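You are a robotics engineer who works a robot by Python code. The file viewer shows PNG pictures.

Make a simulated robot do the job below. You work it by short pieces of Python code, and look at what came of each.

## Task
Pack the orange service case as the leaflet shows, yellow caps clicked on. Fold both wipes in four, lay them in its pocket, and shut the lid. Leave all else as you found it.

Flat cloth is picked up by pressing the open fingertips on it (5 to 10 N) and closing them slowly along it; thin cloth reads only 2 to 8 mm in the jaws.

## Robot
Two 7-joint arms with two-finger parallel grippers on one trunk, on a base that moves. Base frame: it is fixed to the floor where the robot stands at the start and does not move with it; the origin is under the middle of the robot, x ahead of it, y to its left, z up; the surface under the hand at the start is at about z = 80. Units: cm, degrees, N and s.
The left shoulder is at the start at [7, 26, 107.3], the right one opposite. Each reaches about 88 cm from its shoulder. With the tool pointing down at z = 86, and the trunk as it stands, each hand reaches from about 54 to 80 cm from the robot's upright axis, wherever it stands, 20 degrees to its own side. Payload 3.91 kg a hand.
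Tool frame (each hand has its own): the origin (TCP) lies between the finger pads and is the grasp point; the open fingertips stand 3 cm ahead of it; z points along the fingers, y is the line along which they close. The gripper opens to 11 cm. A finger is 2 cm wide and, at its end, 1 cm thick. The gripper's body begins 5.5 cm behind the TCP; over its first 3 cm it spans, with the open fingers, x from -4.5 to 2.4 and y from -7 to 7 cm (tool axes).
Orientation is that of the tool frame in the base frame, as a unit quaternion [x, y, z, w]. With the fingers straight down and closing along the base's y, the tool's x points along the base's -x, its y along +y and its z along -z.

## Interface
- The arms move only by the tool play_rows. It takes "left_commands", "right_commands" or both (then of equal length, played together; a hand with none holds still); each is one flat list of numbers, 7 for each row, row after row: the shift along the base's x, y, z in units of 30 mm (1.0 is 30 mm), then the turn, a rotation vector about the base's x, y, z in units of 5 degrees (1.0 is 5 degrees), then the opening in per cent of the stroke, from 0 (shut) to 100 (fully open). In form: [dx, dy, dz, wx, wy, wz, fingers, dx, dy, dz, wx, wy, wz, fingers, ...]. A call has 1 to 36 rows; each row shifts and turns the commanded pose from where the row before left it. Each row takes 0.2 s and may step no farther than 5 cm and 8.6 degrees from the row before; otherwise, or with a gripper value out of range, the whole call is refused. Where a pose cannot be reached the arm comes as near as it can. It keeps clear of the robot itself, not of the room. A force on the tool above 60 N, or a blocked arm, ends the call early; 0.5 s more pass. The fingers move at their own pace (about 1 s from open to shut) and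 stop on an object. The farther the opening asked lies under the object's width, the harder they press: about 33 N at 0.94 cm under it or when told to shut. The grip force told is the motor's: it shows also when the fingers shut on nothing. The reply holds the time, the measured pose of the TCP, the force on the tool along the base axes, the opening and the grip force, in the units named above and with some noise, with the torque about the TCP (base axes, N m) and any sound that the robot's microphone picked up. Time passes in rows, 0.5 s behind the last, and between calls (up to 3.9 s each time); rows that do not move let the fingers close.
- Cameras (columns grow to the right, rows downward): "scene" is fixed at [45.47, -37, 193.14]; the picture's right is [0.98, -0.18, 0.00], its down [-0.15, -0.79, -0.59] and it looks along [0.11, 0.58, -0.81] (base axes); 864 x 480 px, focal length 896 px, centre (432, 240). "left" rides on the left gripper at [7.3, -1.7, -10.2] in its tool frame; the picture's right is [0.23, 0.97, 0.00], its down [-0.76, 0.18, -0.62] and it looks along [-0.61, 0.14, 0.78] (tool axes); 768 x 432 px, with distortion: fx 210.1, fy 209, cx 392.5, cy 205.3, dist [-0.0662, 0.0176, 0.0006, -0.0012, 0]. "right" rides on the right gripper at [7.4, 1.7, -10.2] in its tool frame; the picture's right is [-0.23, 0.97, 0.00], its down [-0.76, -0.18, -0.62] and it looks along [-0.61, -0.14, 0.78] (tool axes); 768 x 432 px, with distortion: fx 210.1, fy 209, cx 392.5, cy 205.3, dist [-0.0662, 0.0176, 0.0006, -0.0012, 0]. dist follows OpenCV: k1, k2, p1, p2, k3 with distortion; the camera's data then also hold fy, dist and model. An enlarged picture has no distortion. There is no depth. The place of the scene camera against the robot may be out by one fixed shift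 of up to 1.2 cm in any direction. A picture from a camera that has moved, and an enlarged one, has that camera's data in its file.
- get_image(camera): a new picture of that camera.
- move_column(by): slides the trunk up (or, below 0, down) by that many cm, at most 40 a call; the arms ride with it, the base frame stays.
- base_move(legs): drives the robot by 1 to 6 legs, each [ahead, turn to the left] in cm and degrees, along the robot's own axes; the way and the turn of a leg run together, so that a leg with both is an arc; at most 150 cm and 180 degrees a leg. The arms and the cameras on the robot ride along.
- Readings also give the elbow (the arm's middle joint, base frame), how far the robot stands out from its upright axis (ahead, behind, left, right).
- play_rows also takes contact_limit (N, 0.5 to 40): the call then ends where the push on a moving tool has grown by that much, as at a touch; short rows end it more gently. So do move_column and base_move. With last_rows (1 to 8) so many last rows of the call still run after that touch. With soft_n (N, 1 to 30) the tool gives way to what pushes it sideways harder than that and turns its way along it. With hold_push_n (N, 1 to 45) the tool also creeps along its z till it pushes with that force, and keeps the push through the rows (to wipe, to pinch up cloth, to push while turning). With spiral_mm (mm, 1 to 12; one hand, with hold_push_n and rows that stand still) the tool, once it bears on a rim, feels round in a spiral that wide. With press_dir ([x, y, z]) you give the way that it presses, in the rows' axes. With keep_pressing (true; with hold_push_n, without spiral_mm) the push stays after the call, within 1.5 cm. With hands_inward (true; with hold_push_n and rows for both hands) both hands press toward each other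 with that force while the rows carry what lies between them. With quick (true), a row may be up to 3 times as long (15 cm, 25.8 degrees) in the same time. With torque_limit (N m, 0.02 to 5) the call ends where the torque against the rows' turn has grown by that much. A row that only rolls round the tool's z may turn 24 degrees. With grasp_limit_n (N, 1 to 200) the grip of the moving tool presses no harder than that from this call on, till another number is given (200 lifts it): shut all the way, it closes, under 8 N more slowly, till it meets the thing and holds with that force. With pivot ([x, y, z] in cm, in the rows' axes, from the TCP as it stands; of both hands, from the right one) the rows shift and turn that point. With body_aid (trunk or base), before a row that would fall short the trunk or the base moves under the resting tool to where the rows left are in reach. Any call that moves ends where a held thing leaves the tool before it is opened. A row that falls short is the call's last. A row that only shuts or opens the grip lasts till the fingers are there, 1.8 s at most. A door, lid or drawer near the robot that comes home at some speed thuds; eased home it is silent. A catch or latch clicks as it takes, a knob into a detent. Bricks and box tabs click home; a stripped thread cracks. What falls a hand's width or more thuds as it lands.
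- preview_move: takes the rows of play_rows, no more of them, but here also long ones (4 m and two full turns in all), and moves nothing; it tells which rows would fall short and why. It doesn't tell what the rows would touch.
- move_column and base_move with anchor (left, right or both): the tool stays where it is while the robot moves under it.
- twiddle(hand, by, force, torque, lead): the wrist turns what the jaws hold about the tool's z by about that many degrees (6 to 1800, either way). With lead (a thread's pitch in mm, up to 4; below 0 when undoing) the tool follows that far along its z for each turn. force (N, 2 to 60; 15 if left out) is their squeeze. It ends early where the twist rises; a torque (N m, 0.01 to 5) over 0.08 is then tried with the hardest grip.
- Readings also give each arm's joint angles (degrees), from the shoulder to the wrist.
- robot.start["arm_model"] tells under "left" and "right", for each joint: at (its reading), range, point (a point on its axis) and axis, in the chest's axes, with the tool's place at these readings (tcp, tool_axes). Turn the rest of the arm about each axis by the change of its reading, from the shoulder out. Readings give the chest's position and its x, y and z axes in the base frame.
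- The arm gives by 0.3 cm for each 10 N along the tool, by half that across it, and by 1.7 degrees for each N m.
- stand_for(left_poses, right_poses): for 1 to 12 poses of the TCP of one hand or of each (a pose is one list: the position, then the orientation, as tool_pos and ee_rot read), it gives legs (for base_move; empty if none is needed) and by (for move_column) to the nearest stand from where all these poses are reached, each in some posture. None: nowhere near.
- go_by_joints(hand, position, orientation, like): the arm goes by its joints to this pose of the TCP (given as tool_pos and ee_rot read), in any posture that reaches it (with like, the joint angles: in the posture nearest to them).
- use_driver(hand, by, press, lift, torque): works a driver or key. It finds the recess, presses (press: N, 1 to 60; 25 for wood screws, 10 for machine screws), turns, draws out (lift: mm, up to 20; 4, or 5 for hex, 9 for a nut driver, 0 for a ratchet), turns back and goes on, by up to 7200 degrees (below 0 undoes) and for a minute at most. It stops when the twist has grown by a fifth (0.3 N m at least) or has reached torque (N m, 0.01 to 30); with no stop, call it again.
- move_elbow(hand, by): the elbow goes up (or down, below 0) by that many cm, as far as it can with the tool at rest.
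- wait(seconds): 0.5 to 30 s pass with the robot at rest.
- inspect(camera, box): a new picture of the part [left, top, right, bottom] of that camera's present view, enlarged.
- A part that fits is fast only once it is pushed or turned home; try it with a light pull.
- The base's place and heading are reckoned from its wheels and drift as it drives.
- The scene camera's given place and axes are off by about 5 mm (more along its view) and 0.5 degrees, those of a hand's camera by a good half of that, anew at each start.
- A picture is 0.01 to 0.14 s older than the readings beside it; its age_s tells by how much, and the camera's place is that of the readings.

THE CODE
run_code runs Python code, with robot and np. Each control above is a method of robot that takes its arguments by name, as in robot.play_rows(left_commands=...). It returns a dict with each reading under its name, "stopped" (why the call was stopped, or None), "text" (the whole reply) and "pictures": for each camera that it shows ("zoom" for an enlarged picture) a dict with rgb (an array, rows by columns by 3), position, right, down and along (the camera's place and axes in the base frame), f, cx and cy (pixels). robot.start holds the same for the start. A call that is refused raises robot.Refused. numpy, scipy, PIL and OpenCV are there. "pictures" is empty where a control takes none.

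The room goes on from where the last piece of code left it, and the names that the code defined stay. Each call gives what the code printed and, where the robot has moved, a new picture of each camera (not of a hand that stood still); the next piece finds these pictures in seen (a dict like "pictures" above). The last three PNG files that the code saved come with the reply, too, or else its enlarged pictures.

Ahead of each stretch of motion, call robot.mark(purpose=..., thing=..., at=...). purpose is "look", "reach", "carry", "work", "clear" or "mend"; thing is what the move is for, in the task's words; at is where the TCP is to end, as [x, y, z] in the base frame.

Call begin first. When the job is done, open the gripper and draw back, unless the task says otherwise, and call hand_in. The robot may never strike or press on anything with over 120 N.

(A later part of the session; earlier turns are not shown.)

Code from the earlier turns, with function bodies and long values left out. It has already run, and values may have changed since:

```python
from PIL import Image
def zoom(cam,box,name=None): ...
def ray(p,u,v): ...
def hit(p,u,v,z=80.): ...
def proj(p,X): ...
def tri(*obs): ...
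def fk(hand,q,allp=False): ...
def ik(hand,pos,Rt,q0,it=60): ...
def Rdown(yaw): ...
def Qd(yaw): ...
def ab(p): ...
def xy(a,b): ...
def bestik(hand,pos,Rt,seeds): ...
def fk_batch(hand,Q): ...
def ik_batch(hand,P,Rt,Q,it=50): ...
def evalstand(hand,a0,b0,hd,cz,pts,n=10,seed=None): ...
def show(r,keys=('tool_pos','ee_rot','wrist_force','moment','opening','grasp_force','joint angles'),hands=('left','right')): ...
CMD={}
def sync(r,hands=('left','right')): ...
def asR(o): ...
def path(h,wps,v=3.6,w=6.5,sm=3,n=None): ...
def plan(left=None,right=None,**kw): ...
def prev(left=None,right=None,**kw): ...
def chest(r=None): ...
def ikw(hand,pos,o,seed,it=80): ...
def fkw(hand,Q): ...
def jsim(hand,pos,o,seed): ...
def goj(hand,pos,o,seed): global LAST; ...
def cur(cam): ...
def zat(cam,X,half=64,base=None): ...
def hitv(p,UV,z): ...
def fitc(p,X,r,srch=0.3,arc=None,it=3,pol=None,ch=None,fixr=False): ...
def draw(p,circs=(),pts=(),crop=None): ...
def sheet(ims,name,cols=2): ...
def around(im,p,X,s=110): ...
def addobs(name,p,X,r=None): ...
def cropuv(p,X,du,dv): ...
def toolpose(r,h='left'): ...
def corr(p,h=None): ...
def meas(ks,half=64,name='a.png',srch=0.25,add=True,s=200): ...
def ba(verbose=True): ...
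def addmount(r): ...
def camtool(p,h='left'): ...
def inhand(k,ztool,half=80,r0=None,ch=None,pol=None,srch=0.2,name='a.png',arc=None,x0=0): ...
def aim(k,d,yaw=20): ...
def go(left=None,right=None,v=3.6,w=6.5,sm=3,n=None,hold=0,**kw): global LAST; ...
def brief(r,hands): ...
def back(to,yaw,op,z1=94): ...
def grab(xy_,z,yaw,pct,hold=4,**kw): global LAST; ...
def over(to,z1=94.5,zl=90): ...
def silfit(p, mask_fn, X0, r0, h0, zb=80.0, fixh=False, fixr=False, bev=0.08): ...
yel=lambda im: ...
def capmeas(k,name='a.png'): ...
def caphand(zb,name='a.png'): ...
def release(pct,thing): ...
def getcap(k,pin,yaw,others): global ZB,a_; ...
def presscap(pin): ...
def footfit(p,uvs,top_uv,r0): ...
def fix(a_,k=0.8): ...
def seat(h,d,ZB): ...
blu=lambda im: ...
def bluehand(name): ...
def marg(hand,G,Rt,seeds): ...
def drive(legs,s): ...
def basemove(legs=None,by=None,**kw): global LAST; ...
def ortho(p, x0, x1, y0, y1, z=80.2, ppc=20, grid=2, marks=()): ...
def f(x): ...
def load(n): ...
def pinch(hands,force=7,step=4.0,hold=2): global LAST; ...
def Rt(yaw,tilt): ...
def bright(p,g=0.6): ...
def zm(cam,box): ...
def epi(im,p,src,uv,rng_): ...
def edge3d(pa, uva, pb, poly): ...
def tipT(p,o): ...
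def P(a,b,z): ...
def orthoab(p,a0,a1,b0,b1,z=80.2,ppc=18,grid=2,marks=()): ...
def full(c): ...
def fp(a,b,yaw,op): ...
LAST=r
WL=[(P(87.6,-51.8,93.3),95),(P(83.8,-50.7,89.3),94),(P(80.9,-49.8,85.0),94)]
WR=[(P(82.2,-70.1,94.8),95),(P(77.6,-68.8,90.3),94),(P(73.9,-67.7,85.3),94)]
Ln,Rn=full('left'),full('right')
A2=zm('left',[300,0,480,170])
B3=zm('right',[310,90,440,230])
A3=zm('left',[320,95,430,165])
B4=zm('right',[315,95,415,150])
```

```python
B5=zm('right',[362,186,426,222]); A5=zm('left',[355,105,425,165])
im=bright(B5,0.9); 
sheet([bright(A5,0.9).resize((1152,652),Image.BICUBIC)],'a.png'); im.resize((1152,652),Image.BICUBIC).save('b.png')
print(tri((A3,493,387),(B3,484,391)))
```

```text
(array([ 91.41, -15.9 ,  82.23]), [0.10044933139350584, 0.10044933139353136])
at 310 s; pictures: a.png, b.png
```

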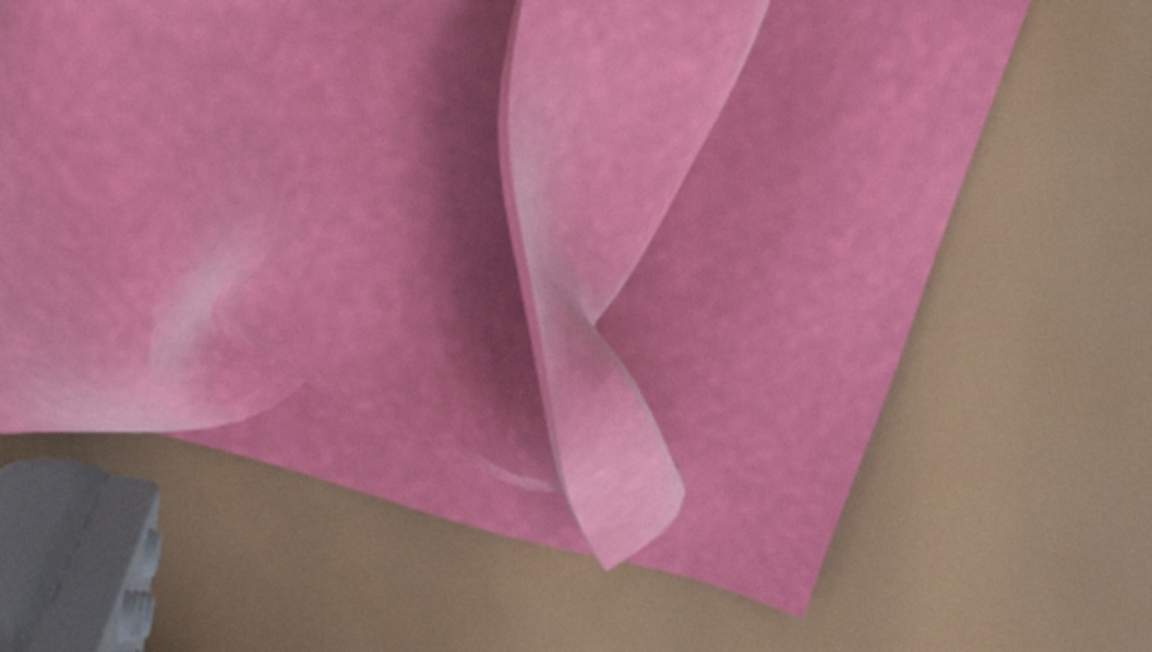

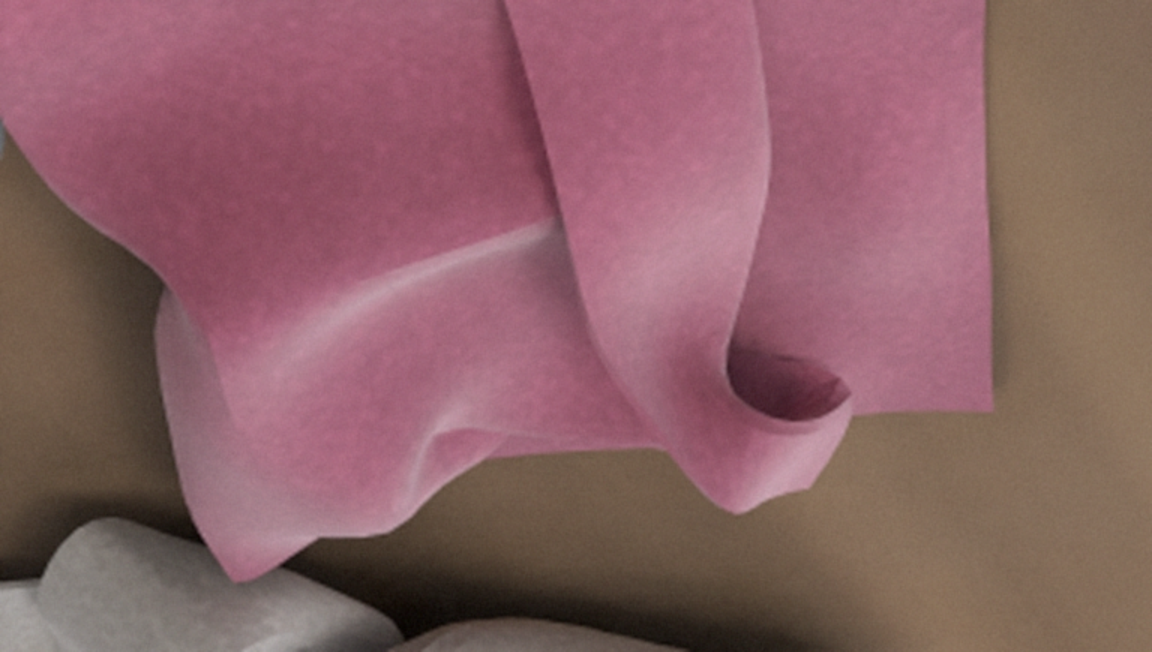

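```python
def abz(X): return np.r_[ab(X),X[2]]
k=1.5
tp=np.array([(735,513),(660,440),(600,350),(560,210),(510,0)])/k
print('corner',abz(tri((A5,606/k,570/k),(B5,735/k,513/k))[0]))
for uv in [(560,480),(530,300),(500,130),(510,20)]:
    X,e=edge3d(A5,np.array(uv)/k,B5,tp); print('top',abz(X),e)
X,e=tri((A5,685/k,490/k),(B5,810/k,488/k)); print('v1',abz(X),e)
X,e=tri((A5,685/k,490/k),(B5,850/k,400/k)); print('v1b',abz(X),e)
cr=np.array([(850,400),(790,420),(728,370),(765,200),(750,0)])/k
for uv in [(640,385),(595,322),(680,180),(765,10)]:
    X,e=edge3d(A5,np.array(uv)/k,B5,cr); print('crease',abz(X),e)
X,e=tri((A5,803/k,617/k),(B5,992/k,410/k)); print('lower corner',abz(X),e)
X,e=tri((A3,90,744-435),(B5,238/k,582/k)); print('fold end',abz(X),e)
for uv in [(550,490),(480,460),(305,380),(160,432)]: print(uv,abz(hit(A5,uv[0]/k,uv[1]/k,80.5)))
for n,uv in dict(hemcorner=(1173-768,645-435),crease=(1335-768,572-435),lower=(1452-768,502-435),fold=(832-768,728-435)).items(): print(n,abz(hit(B4,*uv,80.2 if n=='lower' else 80.6)))
```

```text
corner [ 80.75 -46.48  82.48]
top [ 80.82 -47.63  83.01] 0.2
top [ 81.01 -49.65  82.88] 0.4
top [ 81.25 -51.08  81.57] 0.3
top [ 81.08 -52.04  80.91] 0.1
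v1 [ 79.53 -47.52  83.04] [0.15626489548281838, 0.1562648954827948]
v1b [ 79.31 -46.52  80.99] [0.05512814241236106, 0.05512814241235429]
crease [ 79.85 -48.27  81.92] 0.4
crease [ 80.34 -48.89  81.53] 7.4
crease [ 79.31 -50.6   82.14] 0.0
crease [ 78.4  -52.37  82.65] 0.2
lower corner [ 77.81 -44.43  80.45] [0.0496829522167987, 0.04968295221681604]
fold end [ 88.56 -48.19  81.86] [0.11059381450121943, 0.11059381450124747]
(550, 490) [ 81.05 -46.44  80.5 ]
(480, 460) [ 81.9  -46.88  80.5 ]
(305, 380) [ 83.94 -48.03  80.5 ]
(160, 432) [ 85.83 -47.48  80.5 ]
hemcorner [ 76.75 -68.82  80.6 ]
crease [ 73.53 -68.64  80.6 ]
lower [ 71.25 -68.58  80.2 ]
fold [ 83.22 -70.44  80.6 ]
at 310 s; pictures: none, as the robot has not moved
```

```python
robot.mark(purpose='mend',thing='pink wipe',at=P(77.8,-47.2,83.9).tolist())
WL=[(P(82.6,-47.6,88),94,0),(P(82.6,-47.6,84.0),94,None,1.5)]
go(left=WL,v=2.5)
A2=zm('left',[300,90,480,220]); B3=zm('right',[340,150,440,230]); i1=[bright(A2,1.0),bright(B3,1.0)]
go(left=[(P(77.9,-46.6,83.95),94)],v=0.7,sm=2)
A2=zm('left',[280,0,500,220]); B3=zm('right',[310,90,440,230]); sheet(i1+[bright(A2,1.0),bright(B3,1.0)],'a.png')
```

```text
left pos [94.06, -16.47, 83.97] yaw 94.1 z [-0.001, 0.001, -1.0] F [0.0, -0.3, 0.1] M [0.04, 0.0, -0.01] open 0.0 grip 0.0 q [90, 15, -120, 87, -60, 1, -104]
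t 312.0 []
left pos [89.28, -17.18, 83.93] yaw 94.1 z [-0.003, -0.0, -1.0] F [0.2, -0.3, -0.1] M [0.03, 0.02, -0.01] open 0.0 grip 0.2 q [90, 16, -120, 98, -60, -4, -96]
t 313.9 []
at 314 s; pictures: scene, left, a.png
```

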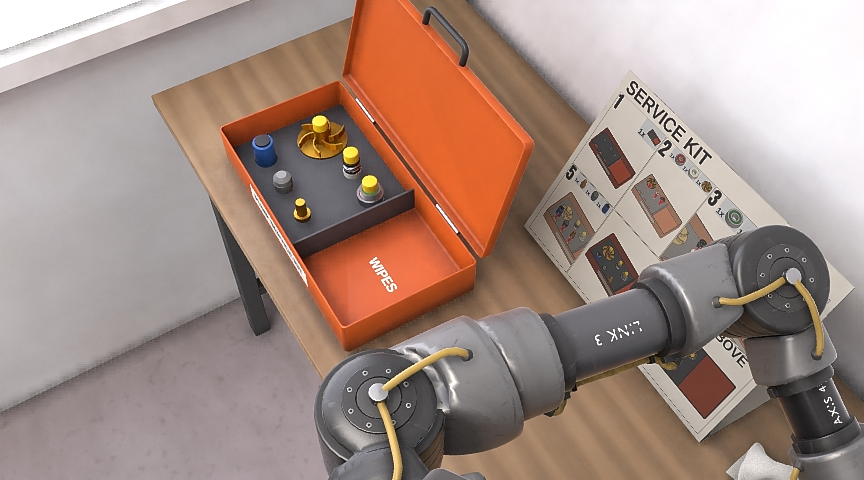

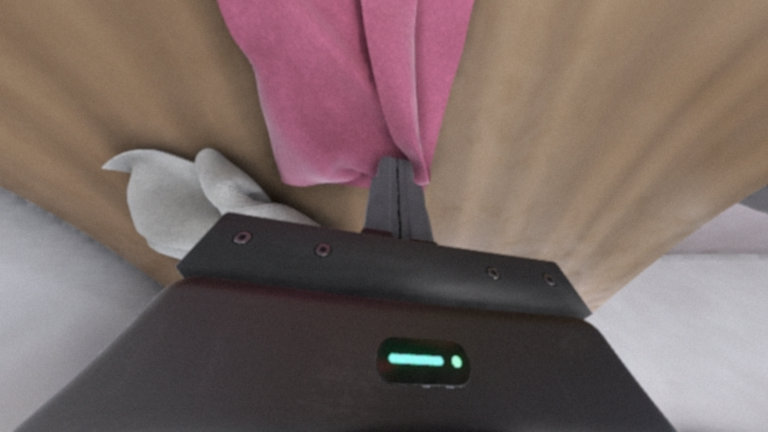

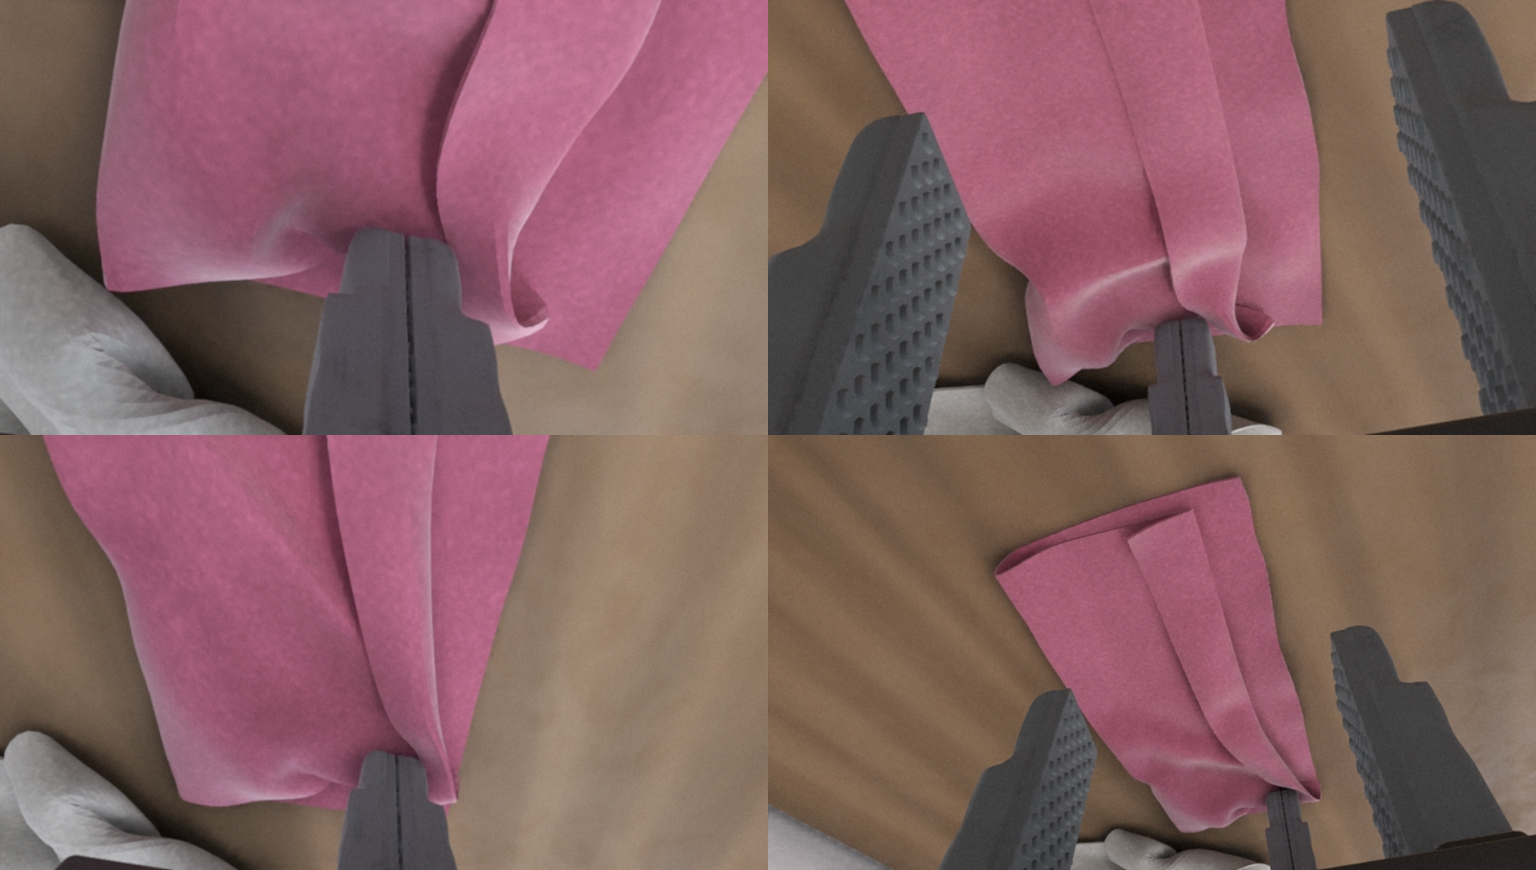

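```python
go(left=[(P(78.4,-46.8,86),94,0),(P(76.9,-47.2,87.5),94,36)],v=1.5)
A2=zm('left',[320,70,480,200]); B3=zm('right',[365,180,440,225])
sheet([bright(A2,1.0),bright(B3,1.0)],'a.png',1)
sheet([orthoab(A2,70,88,-58,-40,ppc=34,grid=1,z=81),orthoab(B3,70,88,-58,-40,ppc=34,grid=1,z=81)],'b.png')
```

```text
left pos [88.53, -18.02, 87.48] yaw 94.1 z [0.0, -0.0, -1.0] F [0.0, -0.3, -0.1] M [0.03, 0.0, -0.01] open 3.99 grip 0.1 q [93, 17, -118, 103, -63, -3, -91]
t 315.2 []
at 315 s; pictures: scene, left, a.png, b.png
```

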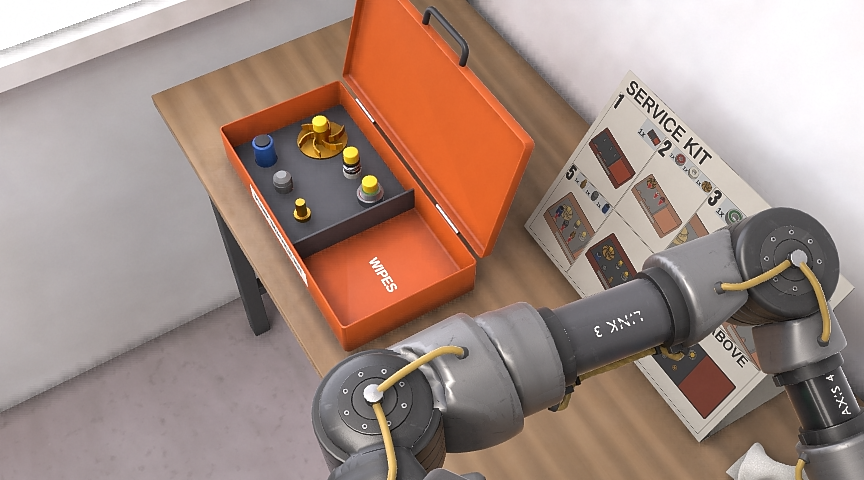

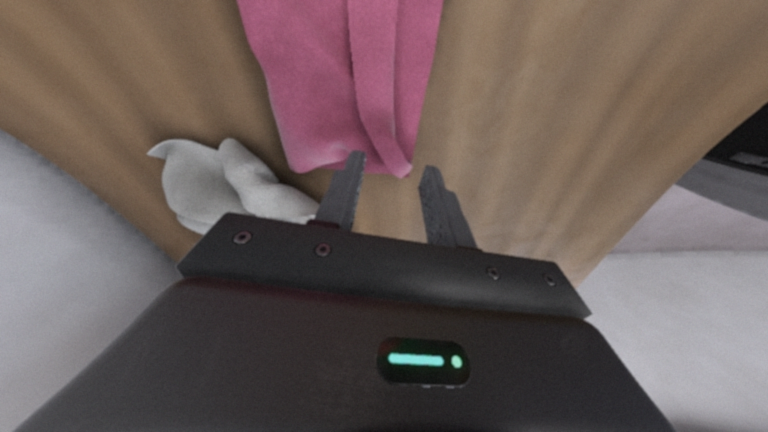

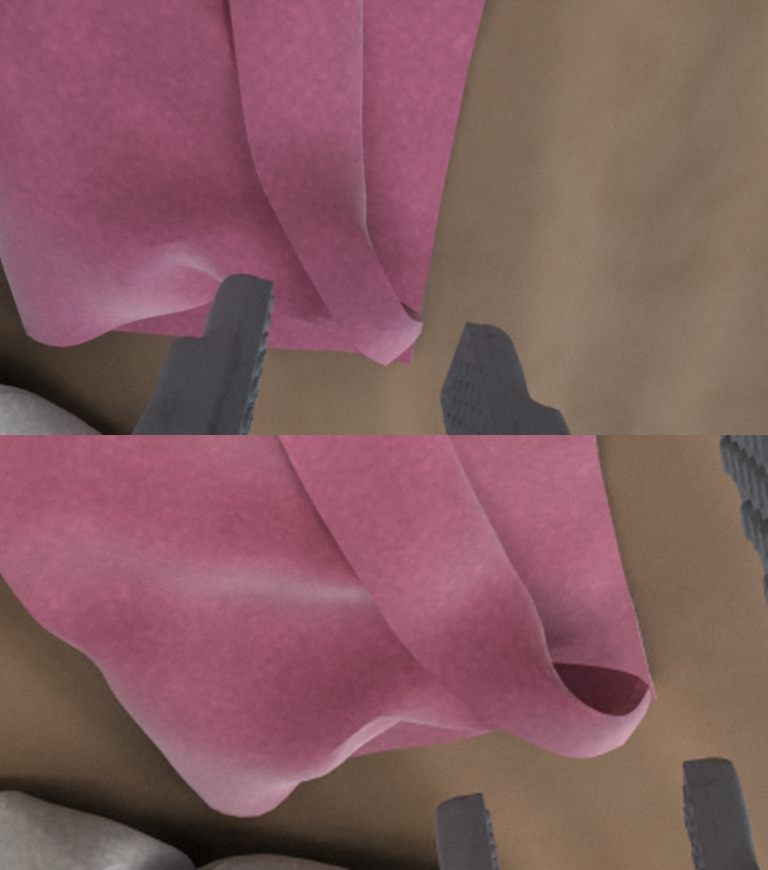

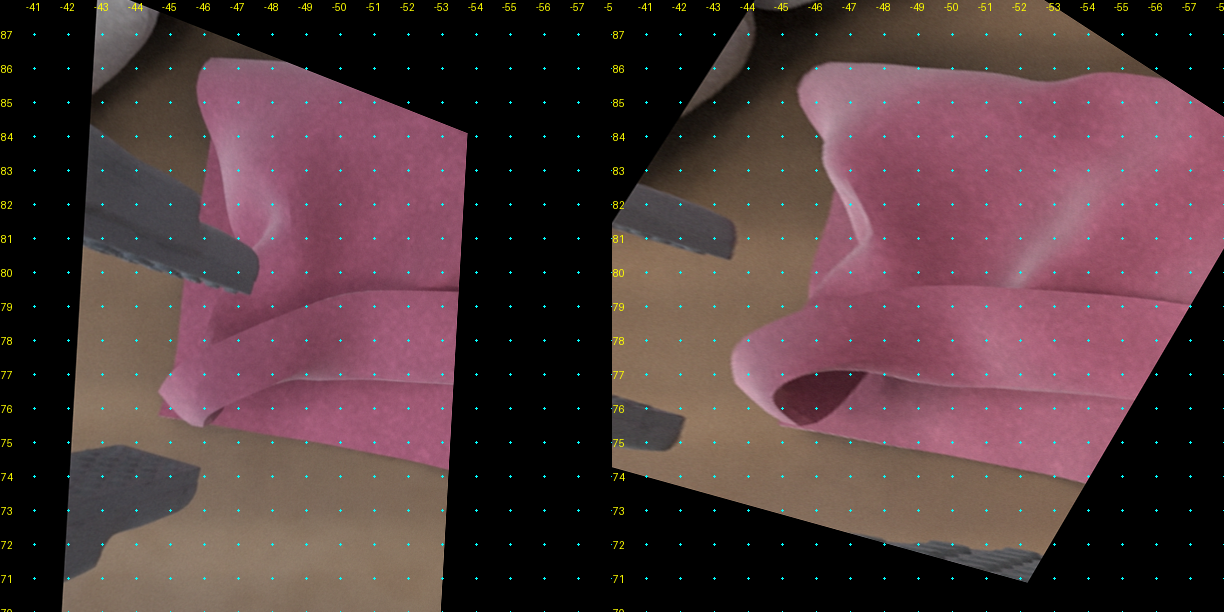

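```python
A5=zm('left',[345,125,435,185]); B5=zm('right',[390,192,430,220])
def enh(p):
    a=p['rgb'].astype(float); g=a[...,0]*0.7+a[...,2]*0.3; lo,hi=np.percentile(g,[1,99.5]); 
    return Image.fromarray(np.clip((a-lo*0.6)/(hi-lo*0.6)*255,0,255).astype('uint8'))
enh(A5).resize((1152,652),Image.BICUBIC).save('a.png'); enh(B5).resize((1152,652),Image.BICUBIC).save('b.png')
```

```text
at 315 s; pictures: a.png, b.png
```

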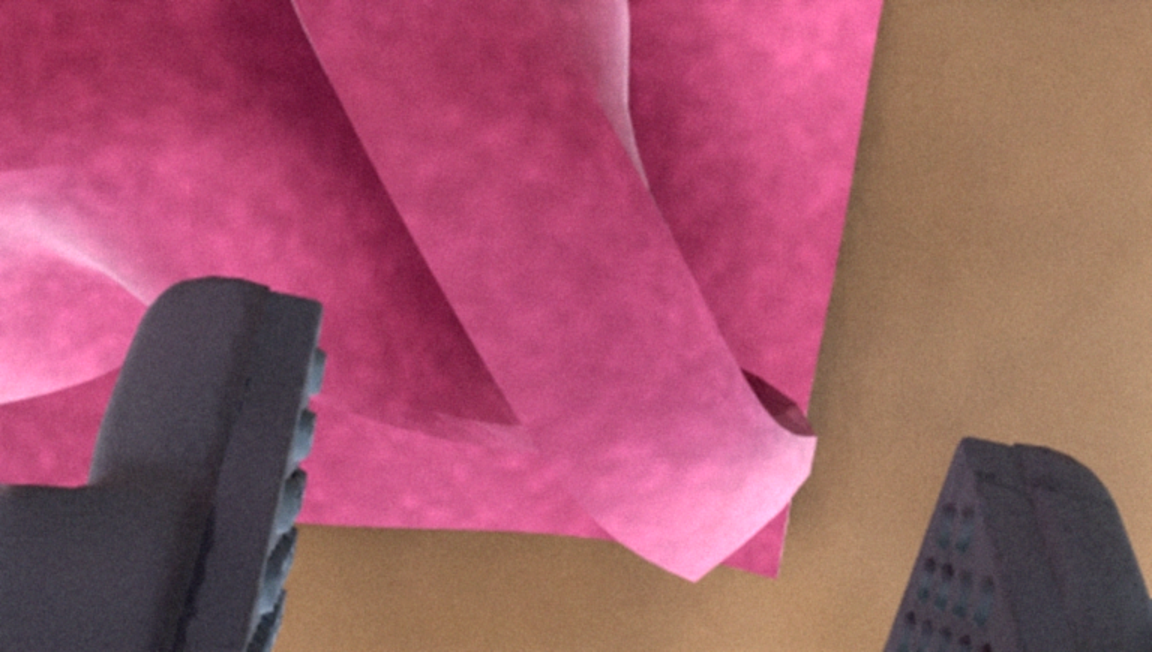

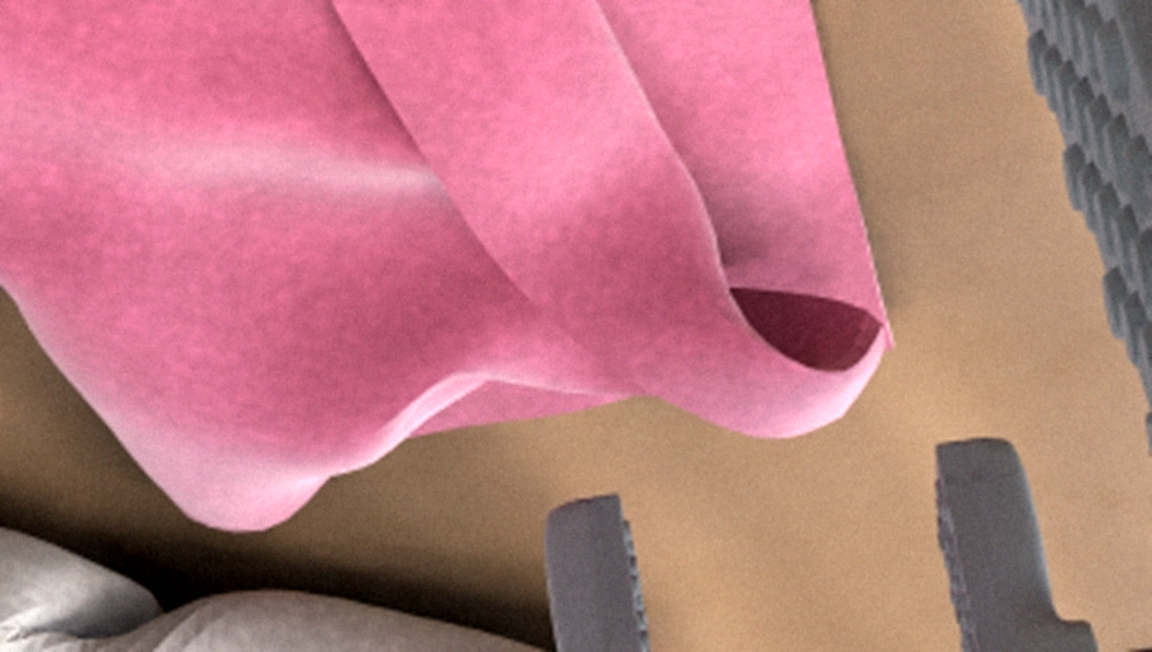

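```python
B3=zm('right',[340,92,430,150]); c=hit(B3,*proj(B3,P(71.25,-68.6,80.2)),80.2)
orthoab(B3,66,82,-74,-58,ppc=36,grid=1).save('b.png')
cA=np.array([71.25,-68.6])+2.2*np.array([0.2,0.98])+0.9*np.array([0.98,-0.2]); print(cA)
WL=[(P(75.5,-52,91),-245,30),(P(*cA,90),-175),(P(*cA,87),-171.5,None,1.5)]
WR=[([89,-56,102],Rt(92,45),26),([88,-62,103],Rt(92,68))]
r=prev(left=WL+[(P(*cA,82.8),)],right=WR,w=7.5)
if 'every row' in r['text']:
    robot.mark(purpose='mend',thing='pink wipe',at=P(*cA,83.2).tolist())
    go(left=WL,right=WR,w=7.5,grasp_limit_n=200)
    A2=zm('left',[300,70,480,200]); orthoab(A2,66,82,-74,-58,ppc=36,grid=1,marks=fp(*cA,-171.5,3.3)).save('a.png')
```

```text
[ 72.57 -66.62]
{'left': 18, 'right': 18} every row is in reach
left pos [91.12, -37.88, 86.98] yaw -171.1 z [0.002, 0.004, -1.0] F [-0.1, -0.5, 0.0] M [0.06, -0.02, 0.0] open 3.4 grip 0.1 q [87, -13, -111, 67, -70, 5, 1]
right pos [88.0, -62.06, 102.99] yaw 92.0 z [-0.033, 0.928, -0.372] F [-1.7, 0.8, 0.7] M [-0.13, -0.07, -0.19] open 2.81 grip 0.1 q [80, 69, -94, 100, -33, 51, 48]
t 318.9 []
at 319 s; pictures: scene, right, left, b.png, a.png
```

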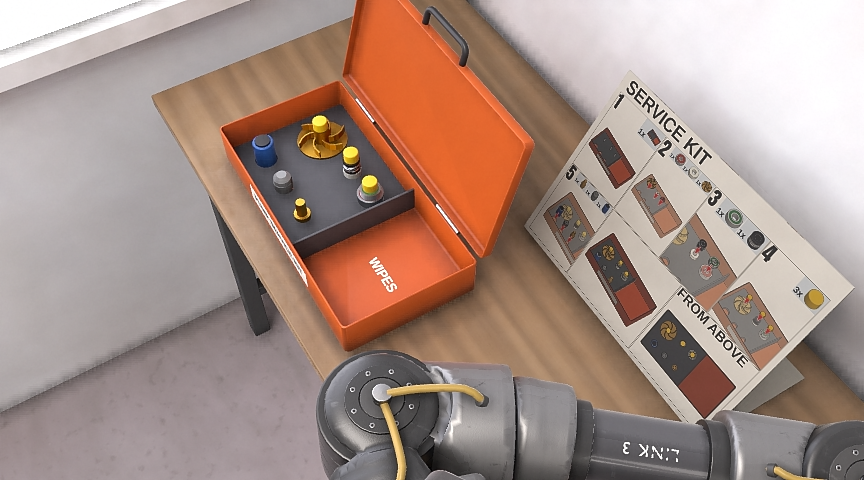

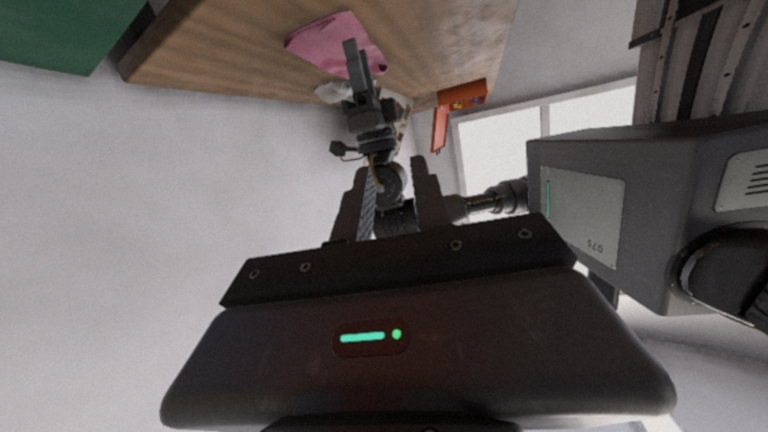

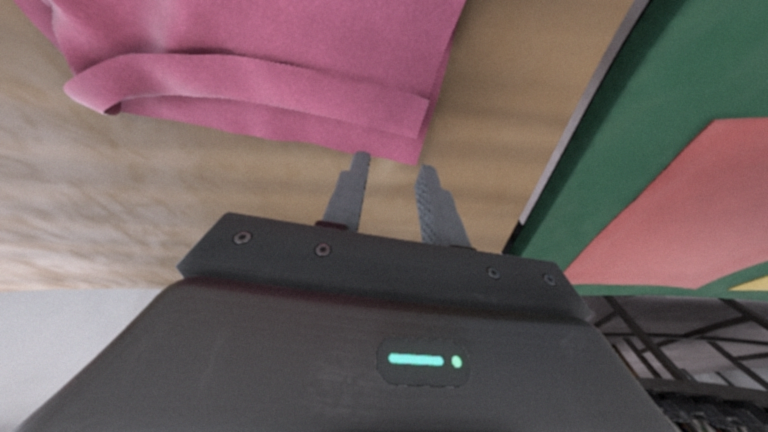

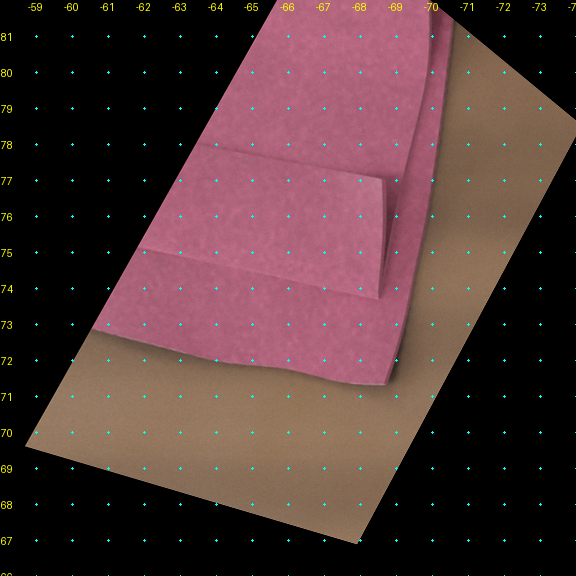

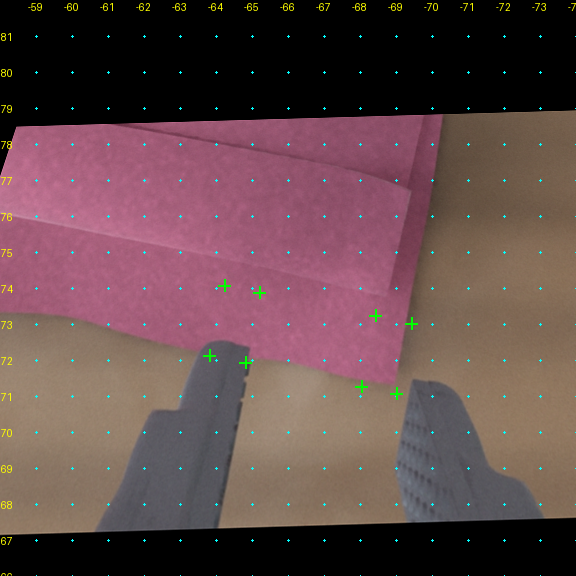

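```python
cA=np.array([72.55,-66.75])
go(left=[(P(*cA,83.9),-171.5)],v=1.5,sm=2)
go(left=[(P(*cA,82.7),-171.5)],v=0.3,sm=1,contact_limit=4)
pinch(['left'],force=6)
A2=zm('left',[300,90,480,220]); bright(A2,1.0).save('a.png')
```

```text
left pos [91.14, -37.95, 83.9] yaw -171.2 z [0.002, 0.002, -1.0] F [0.4, -0.5, 0.0] M [0.06, 0.05, -0.01] open 3.4 grip 0.0 q [84, -14, -114, 64, -68, 4, -2]
t 320.1 []
left pos [91.12, -37.99, 83.17] yaw -171.2 z [0.002, 0.004, -1.0] F [-0.1, -0.2, 1.3] M [0.04, 0.01, -0.01] open 3.3 grip 0.1 q [83, -14, -114, 63, -67, 4, -2]
t 321.5 ["stopped in row 4 (left hand): the force on the tool changed by as much as was asked; the commanded pose now lies on the row's line, as far along as the tool got"]
left pos [91.16, -38.0, 83.14] yaw -171.2 z [-0.0, 0.004, -1.0] F [-0.5, 0.7, 7.0] M [0.05, -0.01, 0.0] open 0.0 grip 26.0 q [83, -14, -114, 62, -67, 4, -2]
t 325.6 []
at 326 s; pictures: scene, left, a.png
```

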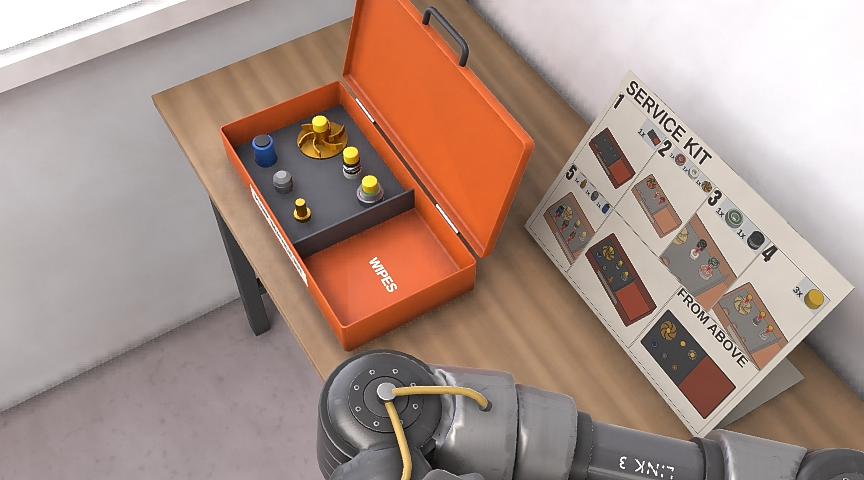

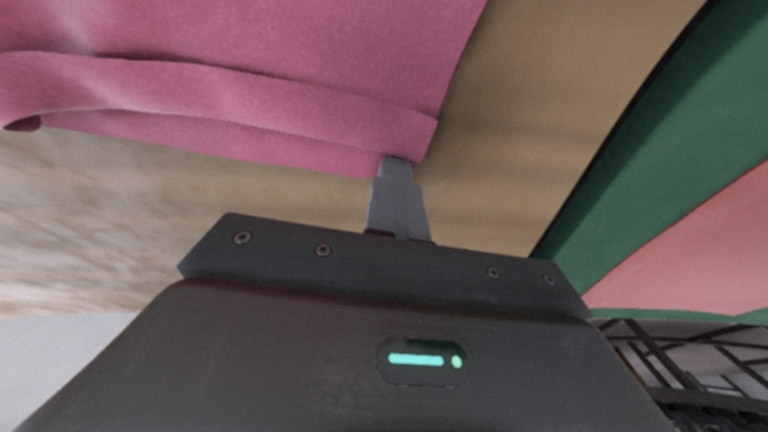

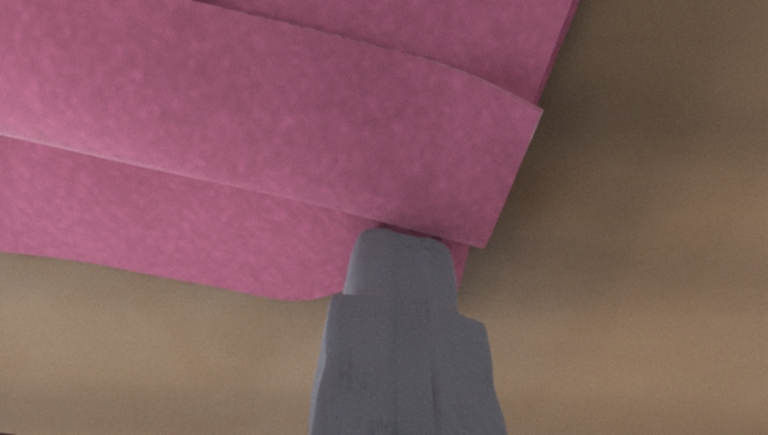

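```python
CMD['left'][0][2]=82.8
cA=np.array([72.9,-64.8])
go(left=[(P(72.55,-66.75,84.2),-171.5,0),(P(*cA,85.5),-171.5,50)],v=1.5)
A2=zm('left',[280,70,500,210]); orthoab(A2,66,82,-74,-58,ppc=36,grid=1,marks=fp(*cA,-171.5,5.5)).save('a.png')
```

```text
left pos [90.8, -36.01, 85.54] yaw -171.2 z [0.002, 0.004, -1.0] F [0.2, -0.2, -0.2] M [0.03, 0.02, -0.01] open 5.48 grip 0.2 q [86, -10, -111, 70, -69, 3, 1]
t 326.8 []
at 327 s; pictures: scene, left, a.png
```

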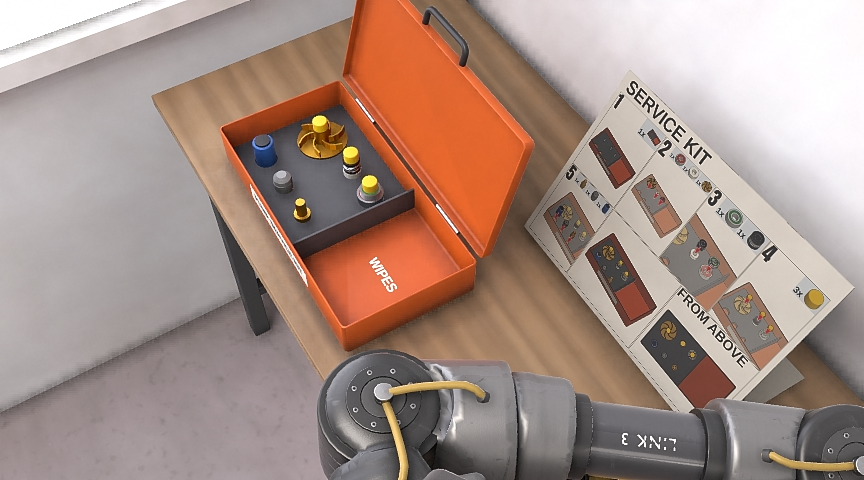

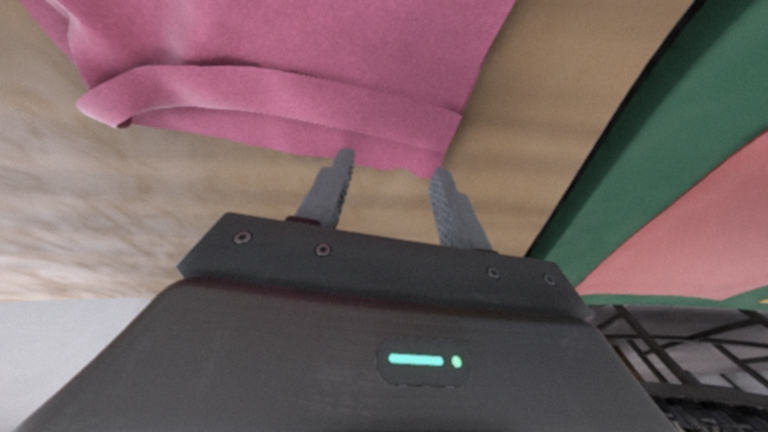

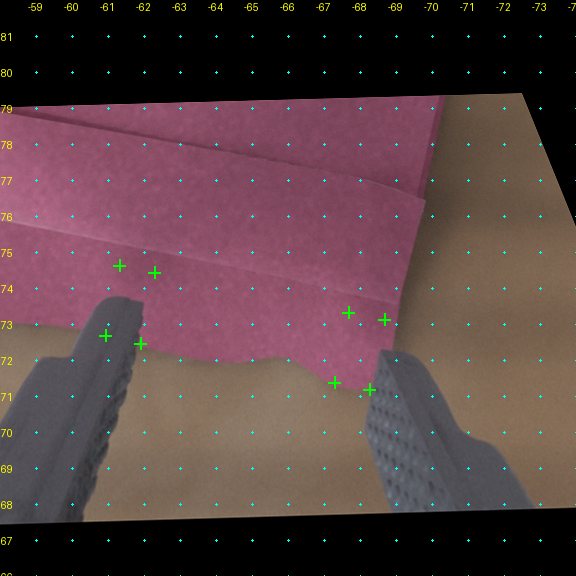

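```python
def pinch(hands,force=7,step=4.0,hold=2,end=1.0):
    global LAST
    seq={}
    n=max(int(np.ceil((CMD[h][2]-end)/step)) for h in hands)
    for h in hands:
        g=CMD[h][2]; seq[h]=[g,g]+list(np.linspace(g,end,n+1)[1:])+[end]*hold
    r=robot.play_rows(**{h+'_commands':[float(x) for g in seq[h] for x in (0,0,0,0,0,0,g)] for h in hands},hold_push_n=force); LAST=r; addmount(r)
    for h in hands: CMD[h][2]=end; CMD[h][0]=np.array([*CMD[h][0][:2],r[h+'_tool_pos'][2]-0.05*r[h+'_wrist_force'][2]])
    brief(r,hands); return r
cA=np.array([72.7,-65.3])
go(left=[(P(*cA,84.0),-171.5),(P(*cA,82.7),-171.5,None,0.3)],v=0.5,sm=1,contact_limit=4)
pinch(['left'],force=7)
A2=zm('left',[300,90,480,220]); bright(A2,1.0).save('a.png')
```

```text
left pos [90.82, -36.61, 83.18] yaw -171.2 z [0.002, 0.006, -1.0] F [0.2, -0.1, 0.6] M [0.01, 0.01, -0.01] open 5.48 grip 0.0 q [83, -12, -113, 66, -68, 2, -1]
t 329.0 ["stopped in row 8 (left hand): the force on the tool changed by as much as was asked; the commanded pose now lies on the row's line, as far along as the tool got"]
left pos [90.82, -36.65, 83.14] yaw -171.3 z [0.002, -0.002, -1.0] F [1.2, -1.5, 7.5] M [0.03, -0.04, -0.01] open 0.26 grip 29.9 q [83, -11, -113, 66, -67, 2, -1]
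t 335.0 []
at 335 s; pictures: scene, left, a.png
```

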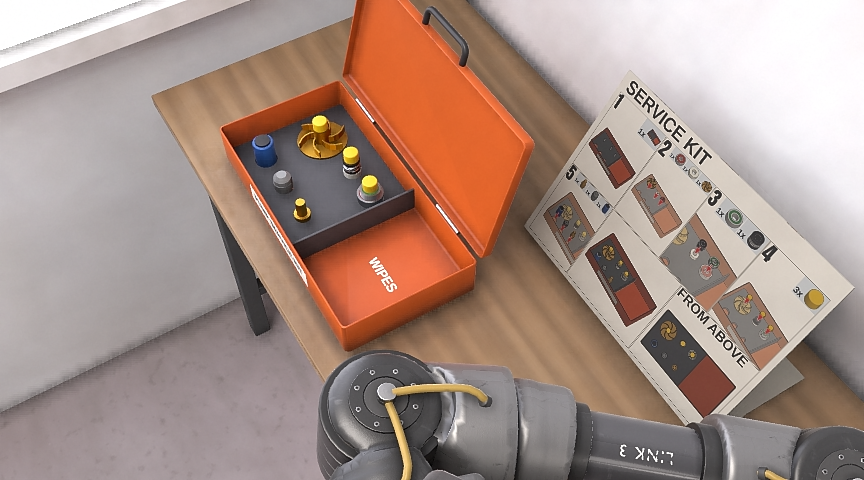

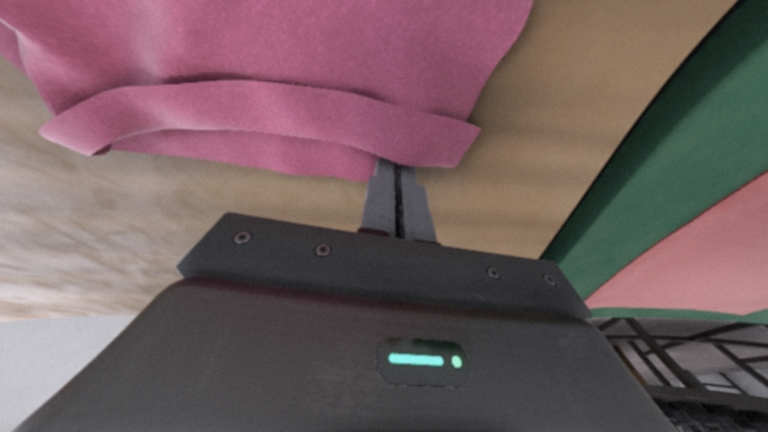

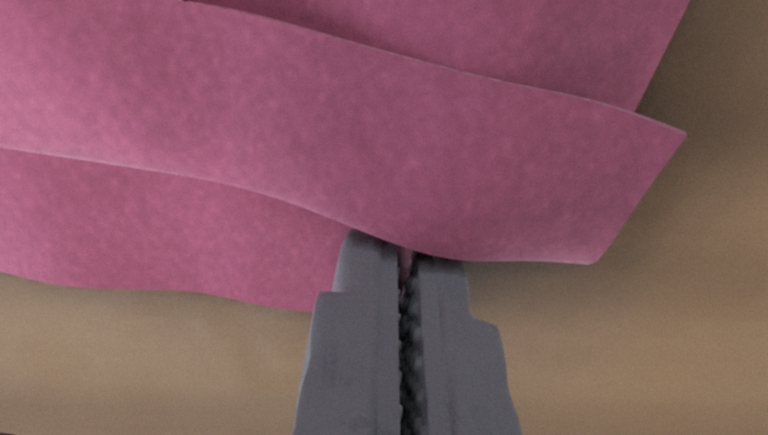

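```python
robot.mark(purpose='mend',thing='pink wipe',at=[89,-22,124])
WL=[([90.3,-35.5,91],-168,0,2.0),([88.5,-28,106],-135),([89,-22,124],-80)]
WR=[([88,-62,103],Rt(92,68)),([89,-47,101],Rt(92,72))]
if 'every row' in prev(left=WL,right=WR)['text']:
    go(left=WL,right=WR,v=3,hold=5,grasp_limit_n=200)
def views():
    global A2,B3
    B3=zm('right',[330,70,490,250]); A2=zm('left',[320,60,480,220])
    bright(A2,0.7).resize((1152,652),Image.BICUBIC).save('a.png'); bright(B3,0.55).resize((1152,652),Image.BICUBIC).save('b.png')
views()
```

```text
{'left': 20, 'right': 20} every row is in reach
left pos [89.18, -22.05, 124.1] yaw -79.9 z [0.0, -0.003, -1.0] F [0.0, -0.3, 0.0] M [0.03, 0.0, -0.05] open 0.26 grip 29.5 q [139, 10, -116, 96, -70, 46, 93]
right pos [88.98, -47.04, 100.91] yaw 91.9 z [-0.03, 0.951, -0.308] F [-1.8, 0.5, 1.1] M [-0.17, -0.06, -0.21] open 2.81 grip 0.0 q [71, 55, -90, 106, -21, 32, 58]
t 340.3 []
at 341 s; pictures: scene, right, left, a.png, b.png
```

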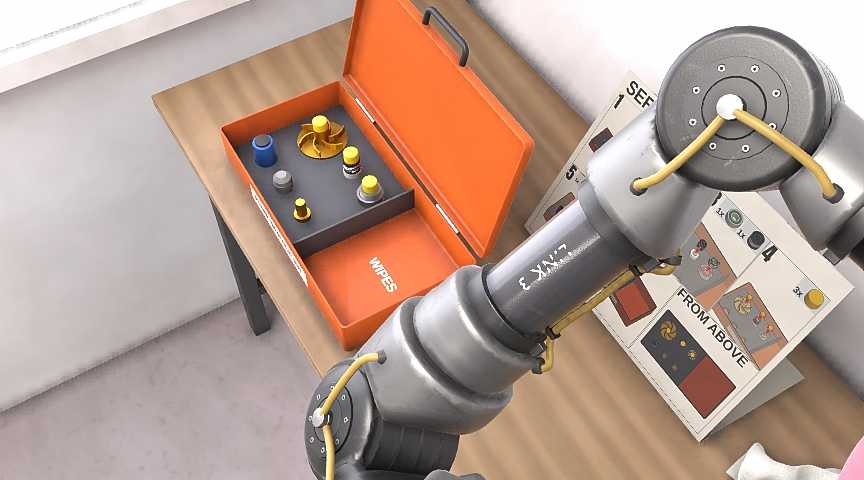

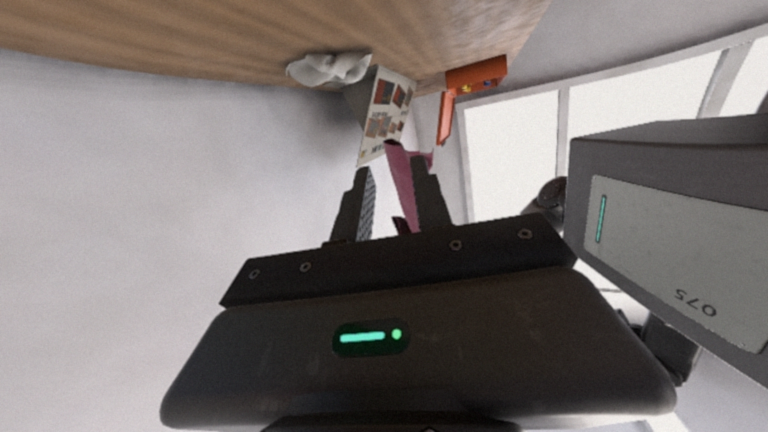

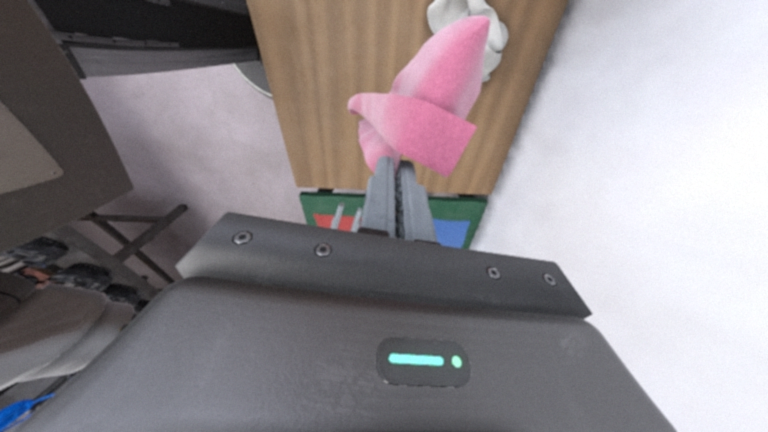

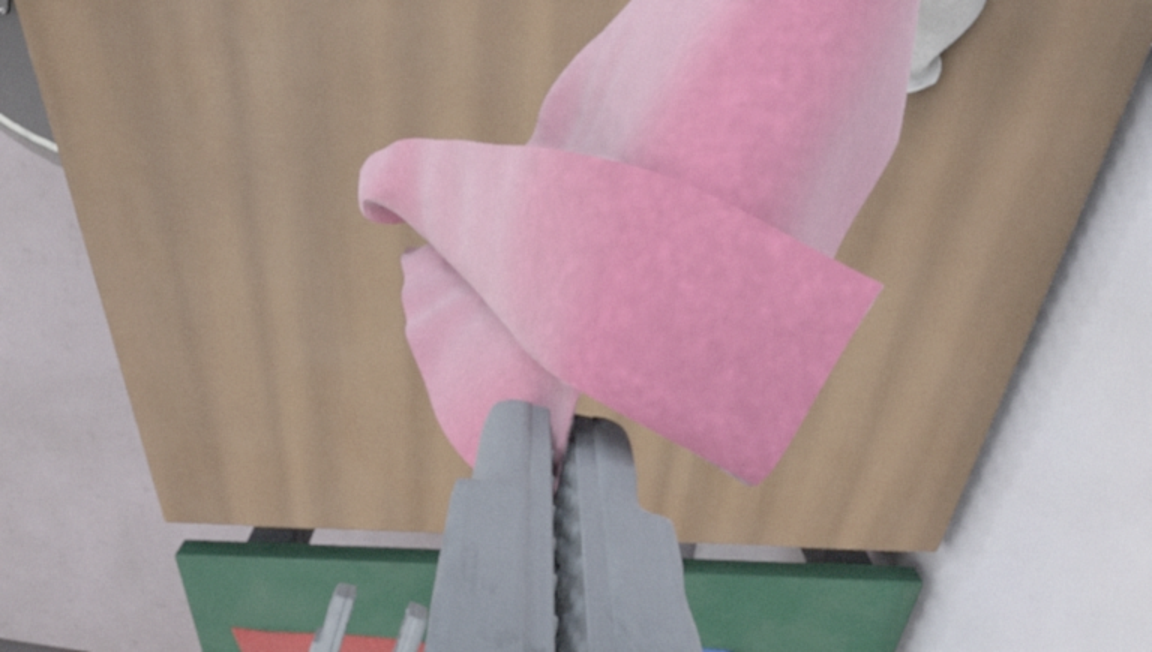

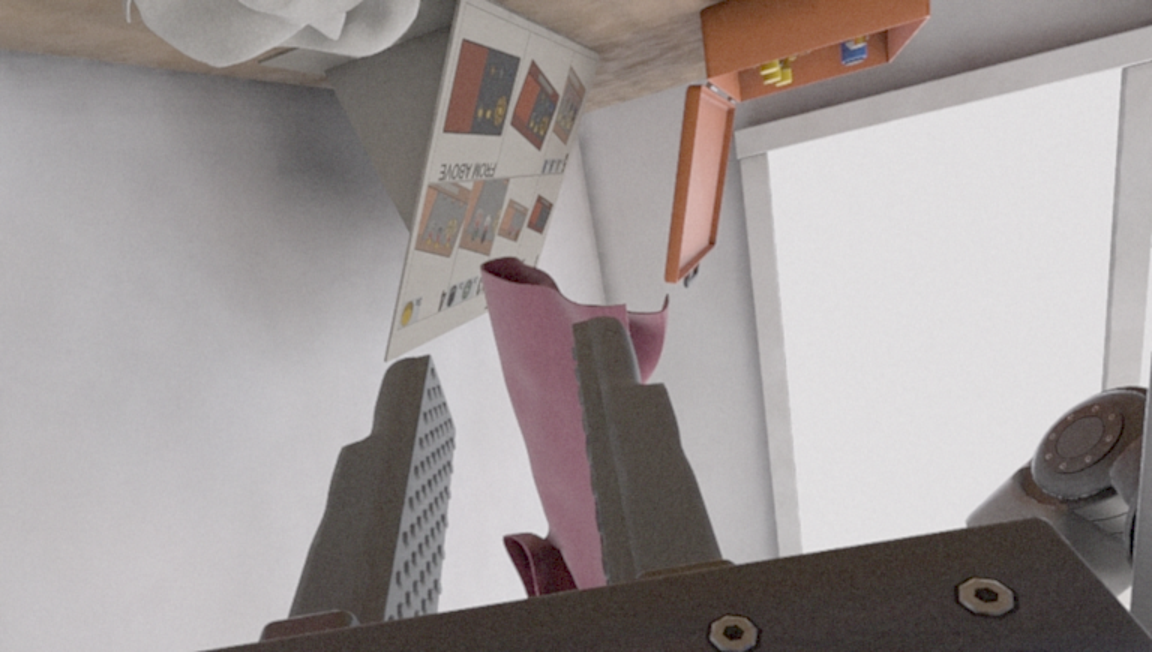

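```python
k=1.5
print('corner',tri((A2,403/k,254/k),(B3,667/k,296/k)))
print('corner b',tri((A2,403/k,254/k),(B3,625/k,305/k)))
print('scroll',tri((A2,375/k,210/k),(B3,667/k,296/k)))
B5=zm('right',[380,130,445,185]); A5=zm('left',[340,85,420,175])
bright(A5,0.9).resize((1152,652),Image.BICUBIC).save('a.png'); bright(B5,0.55).resize((1152,652),Image.BICUBIC).save('b.png')
```

```text
corner (array([ 83.96, -26.35, 101.22]), [1.0481292378537042, 1.0481292378537208])
corner b (array([ 84.87, -26.13, 101.35]), [0.13586995480590403, 0.13586995480589117])
scroll (array([ 83.16, -25.06, 101.44]), [0.44278087981329495, 0.4427808798132742])
at 342 s; pictures: a.png, b.png
```

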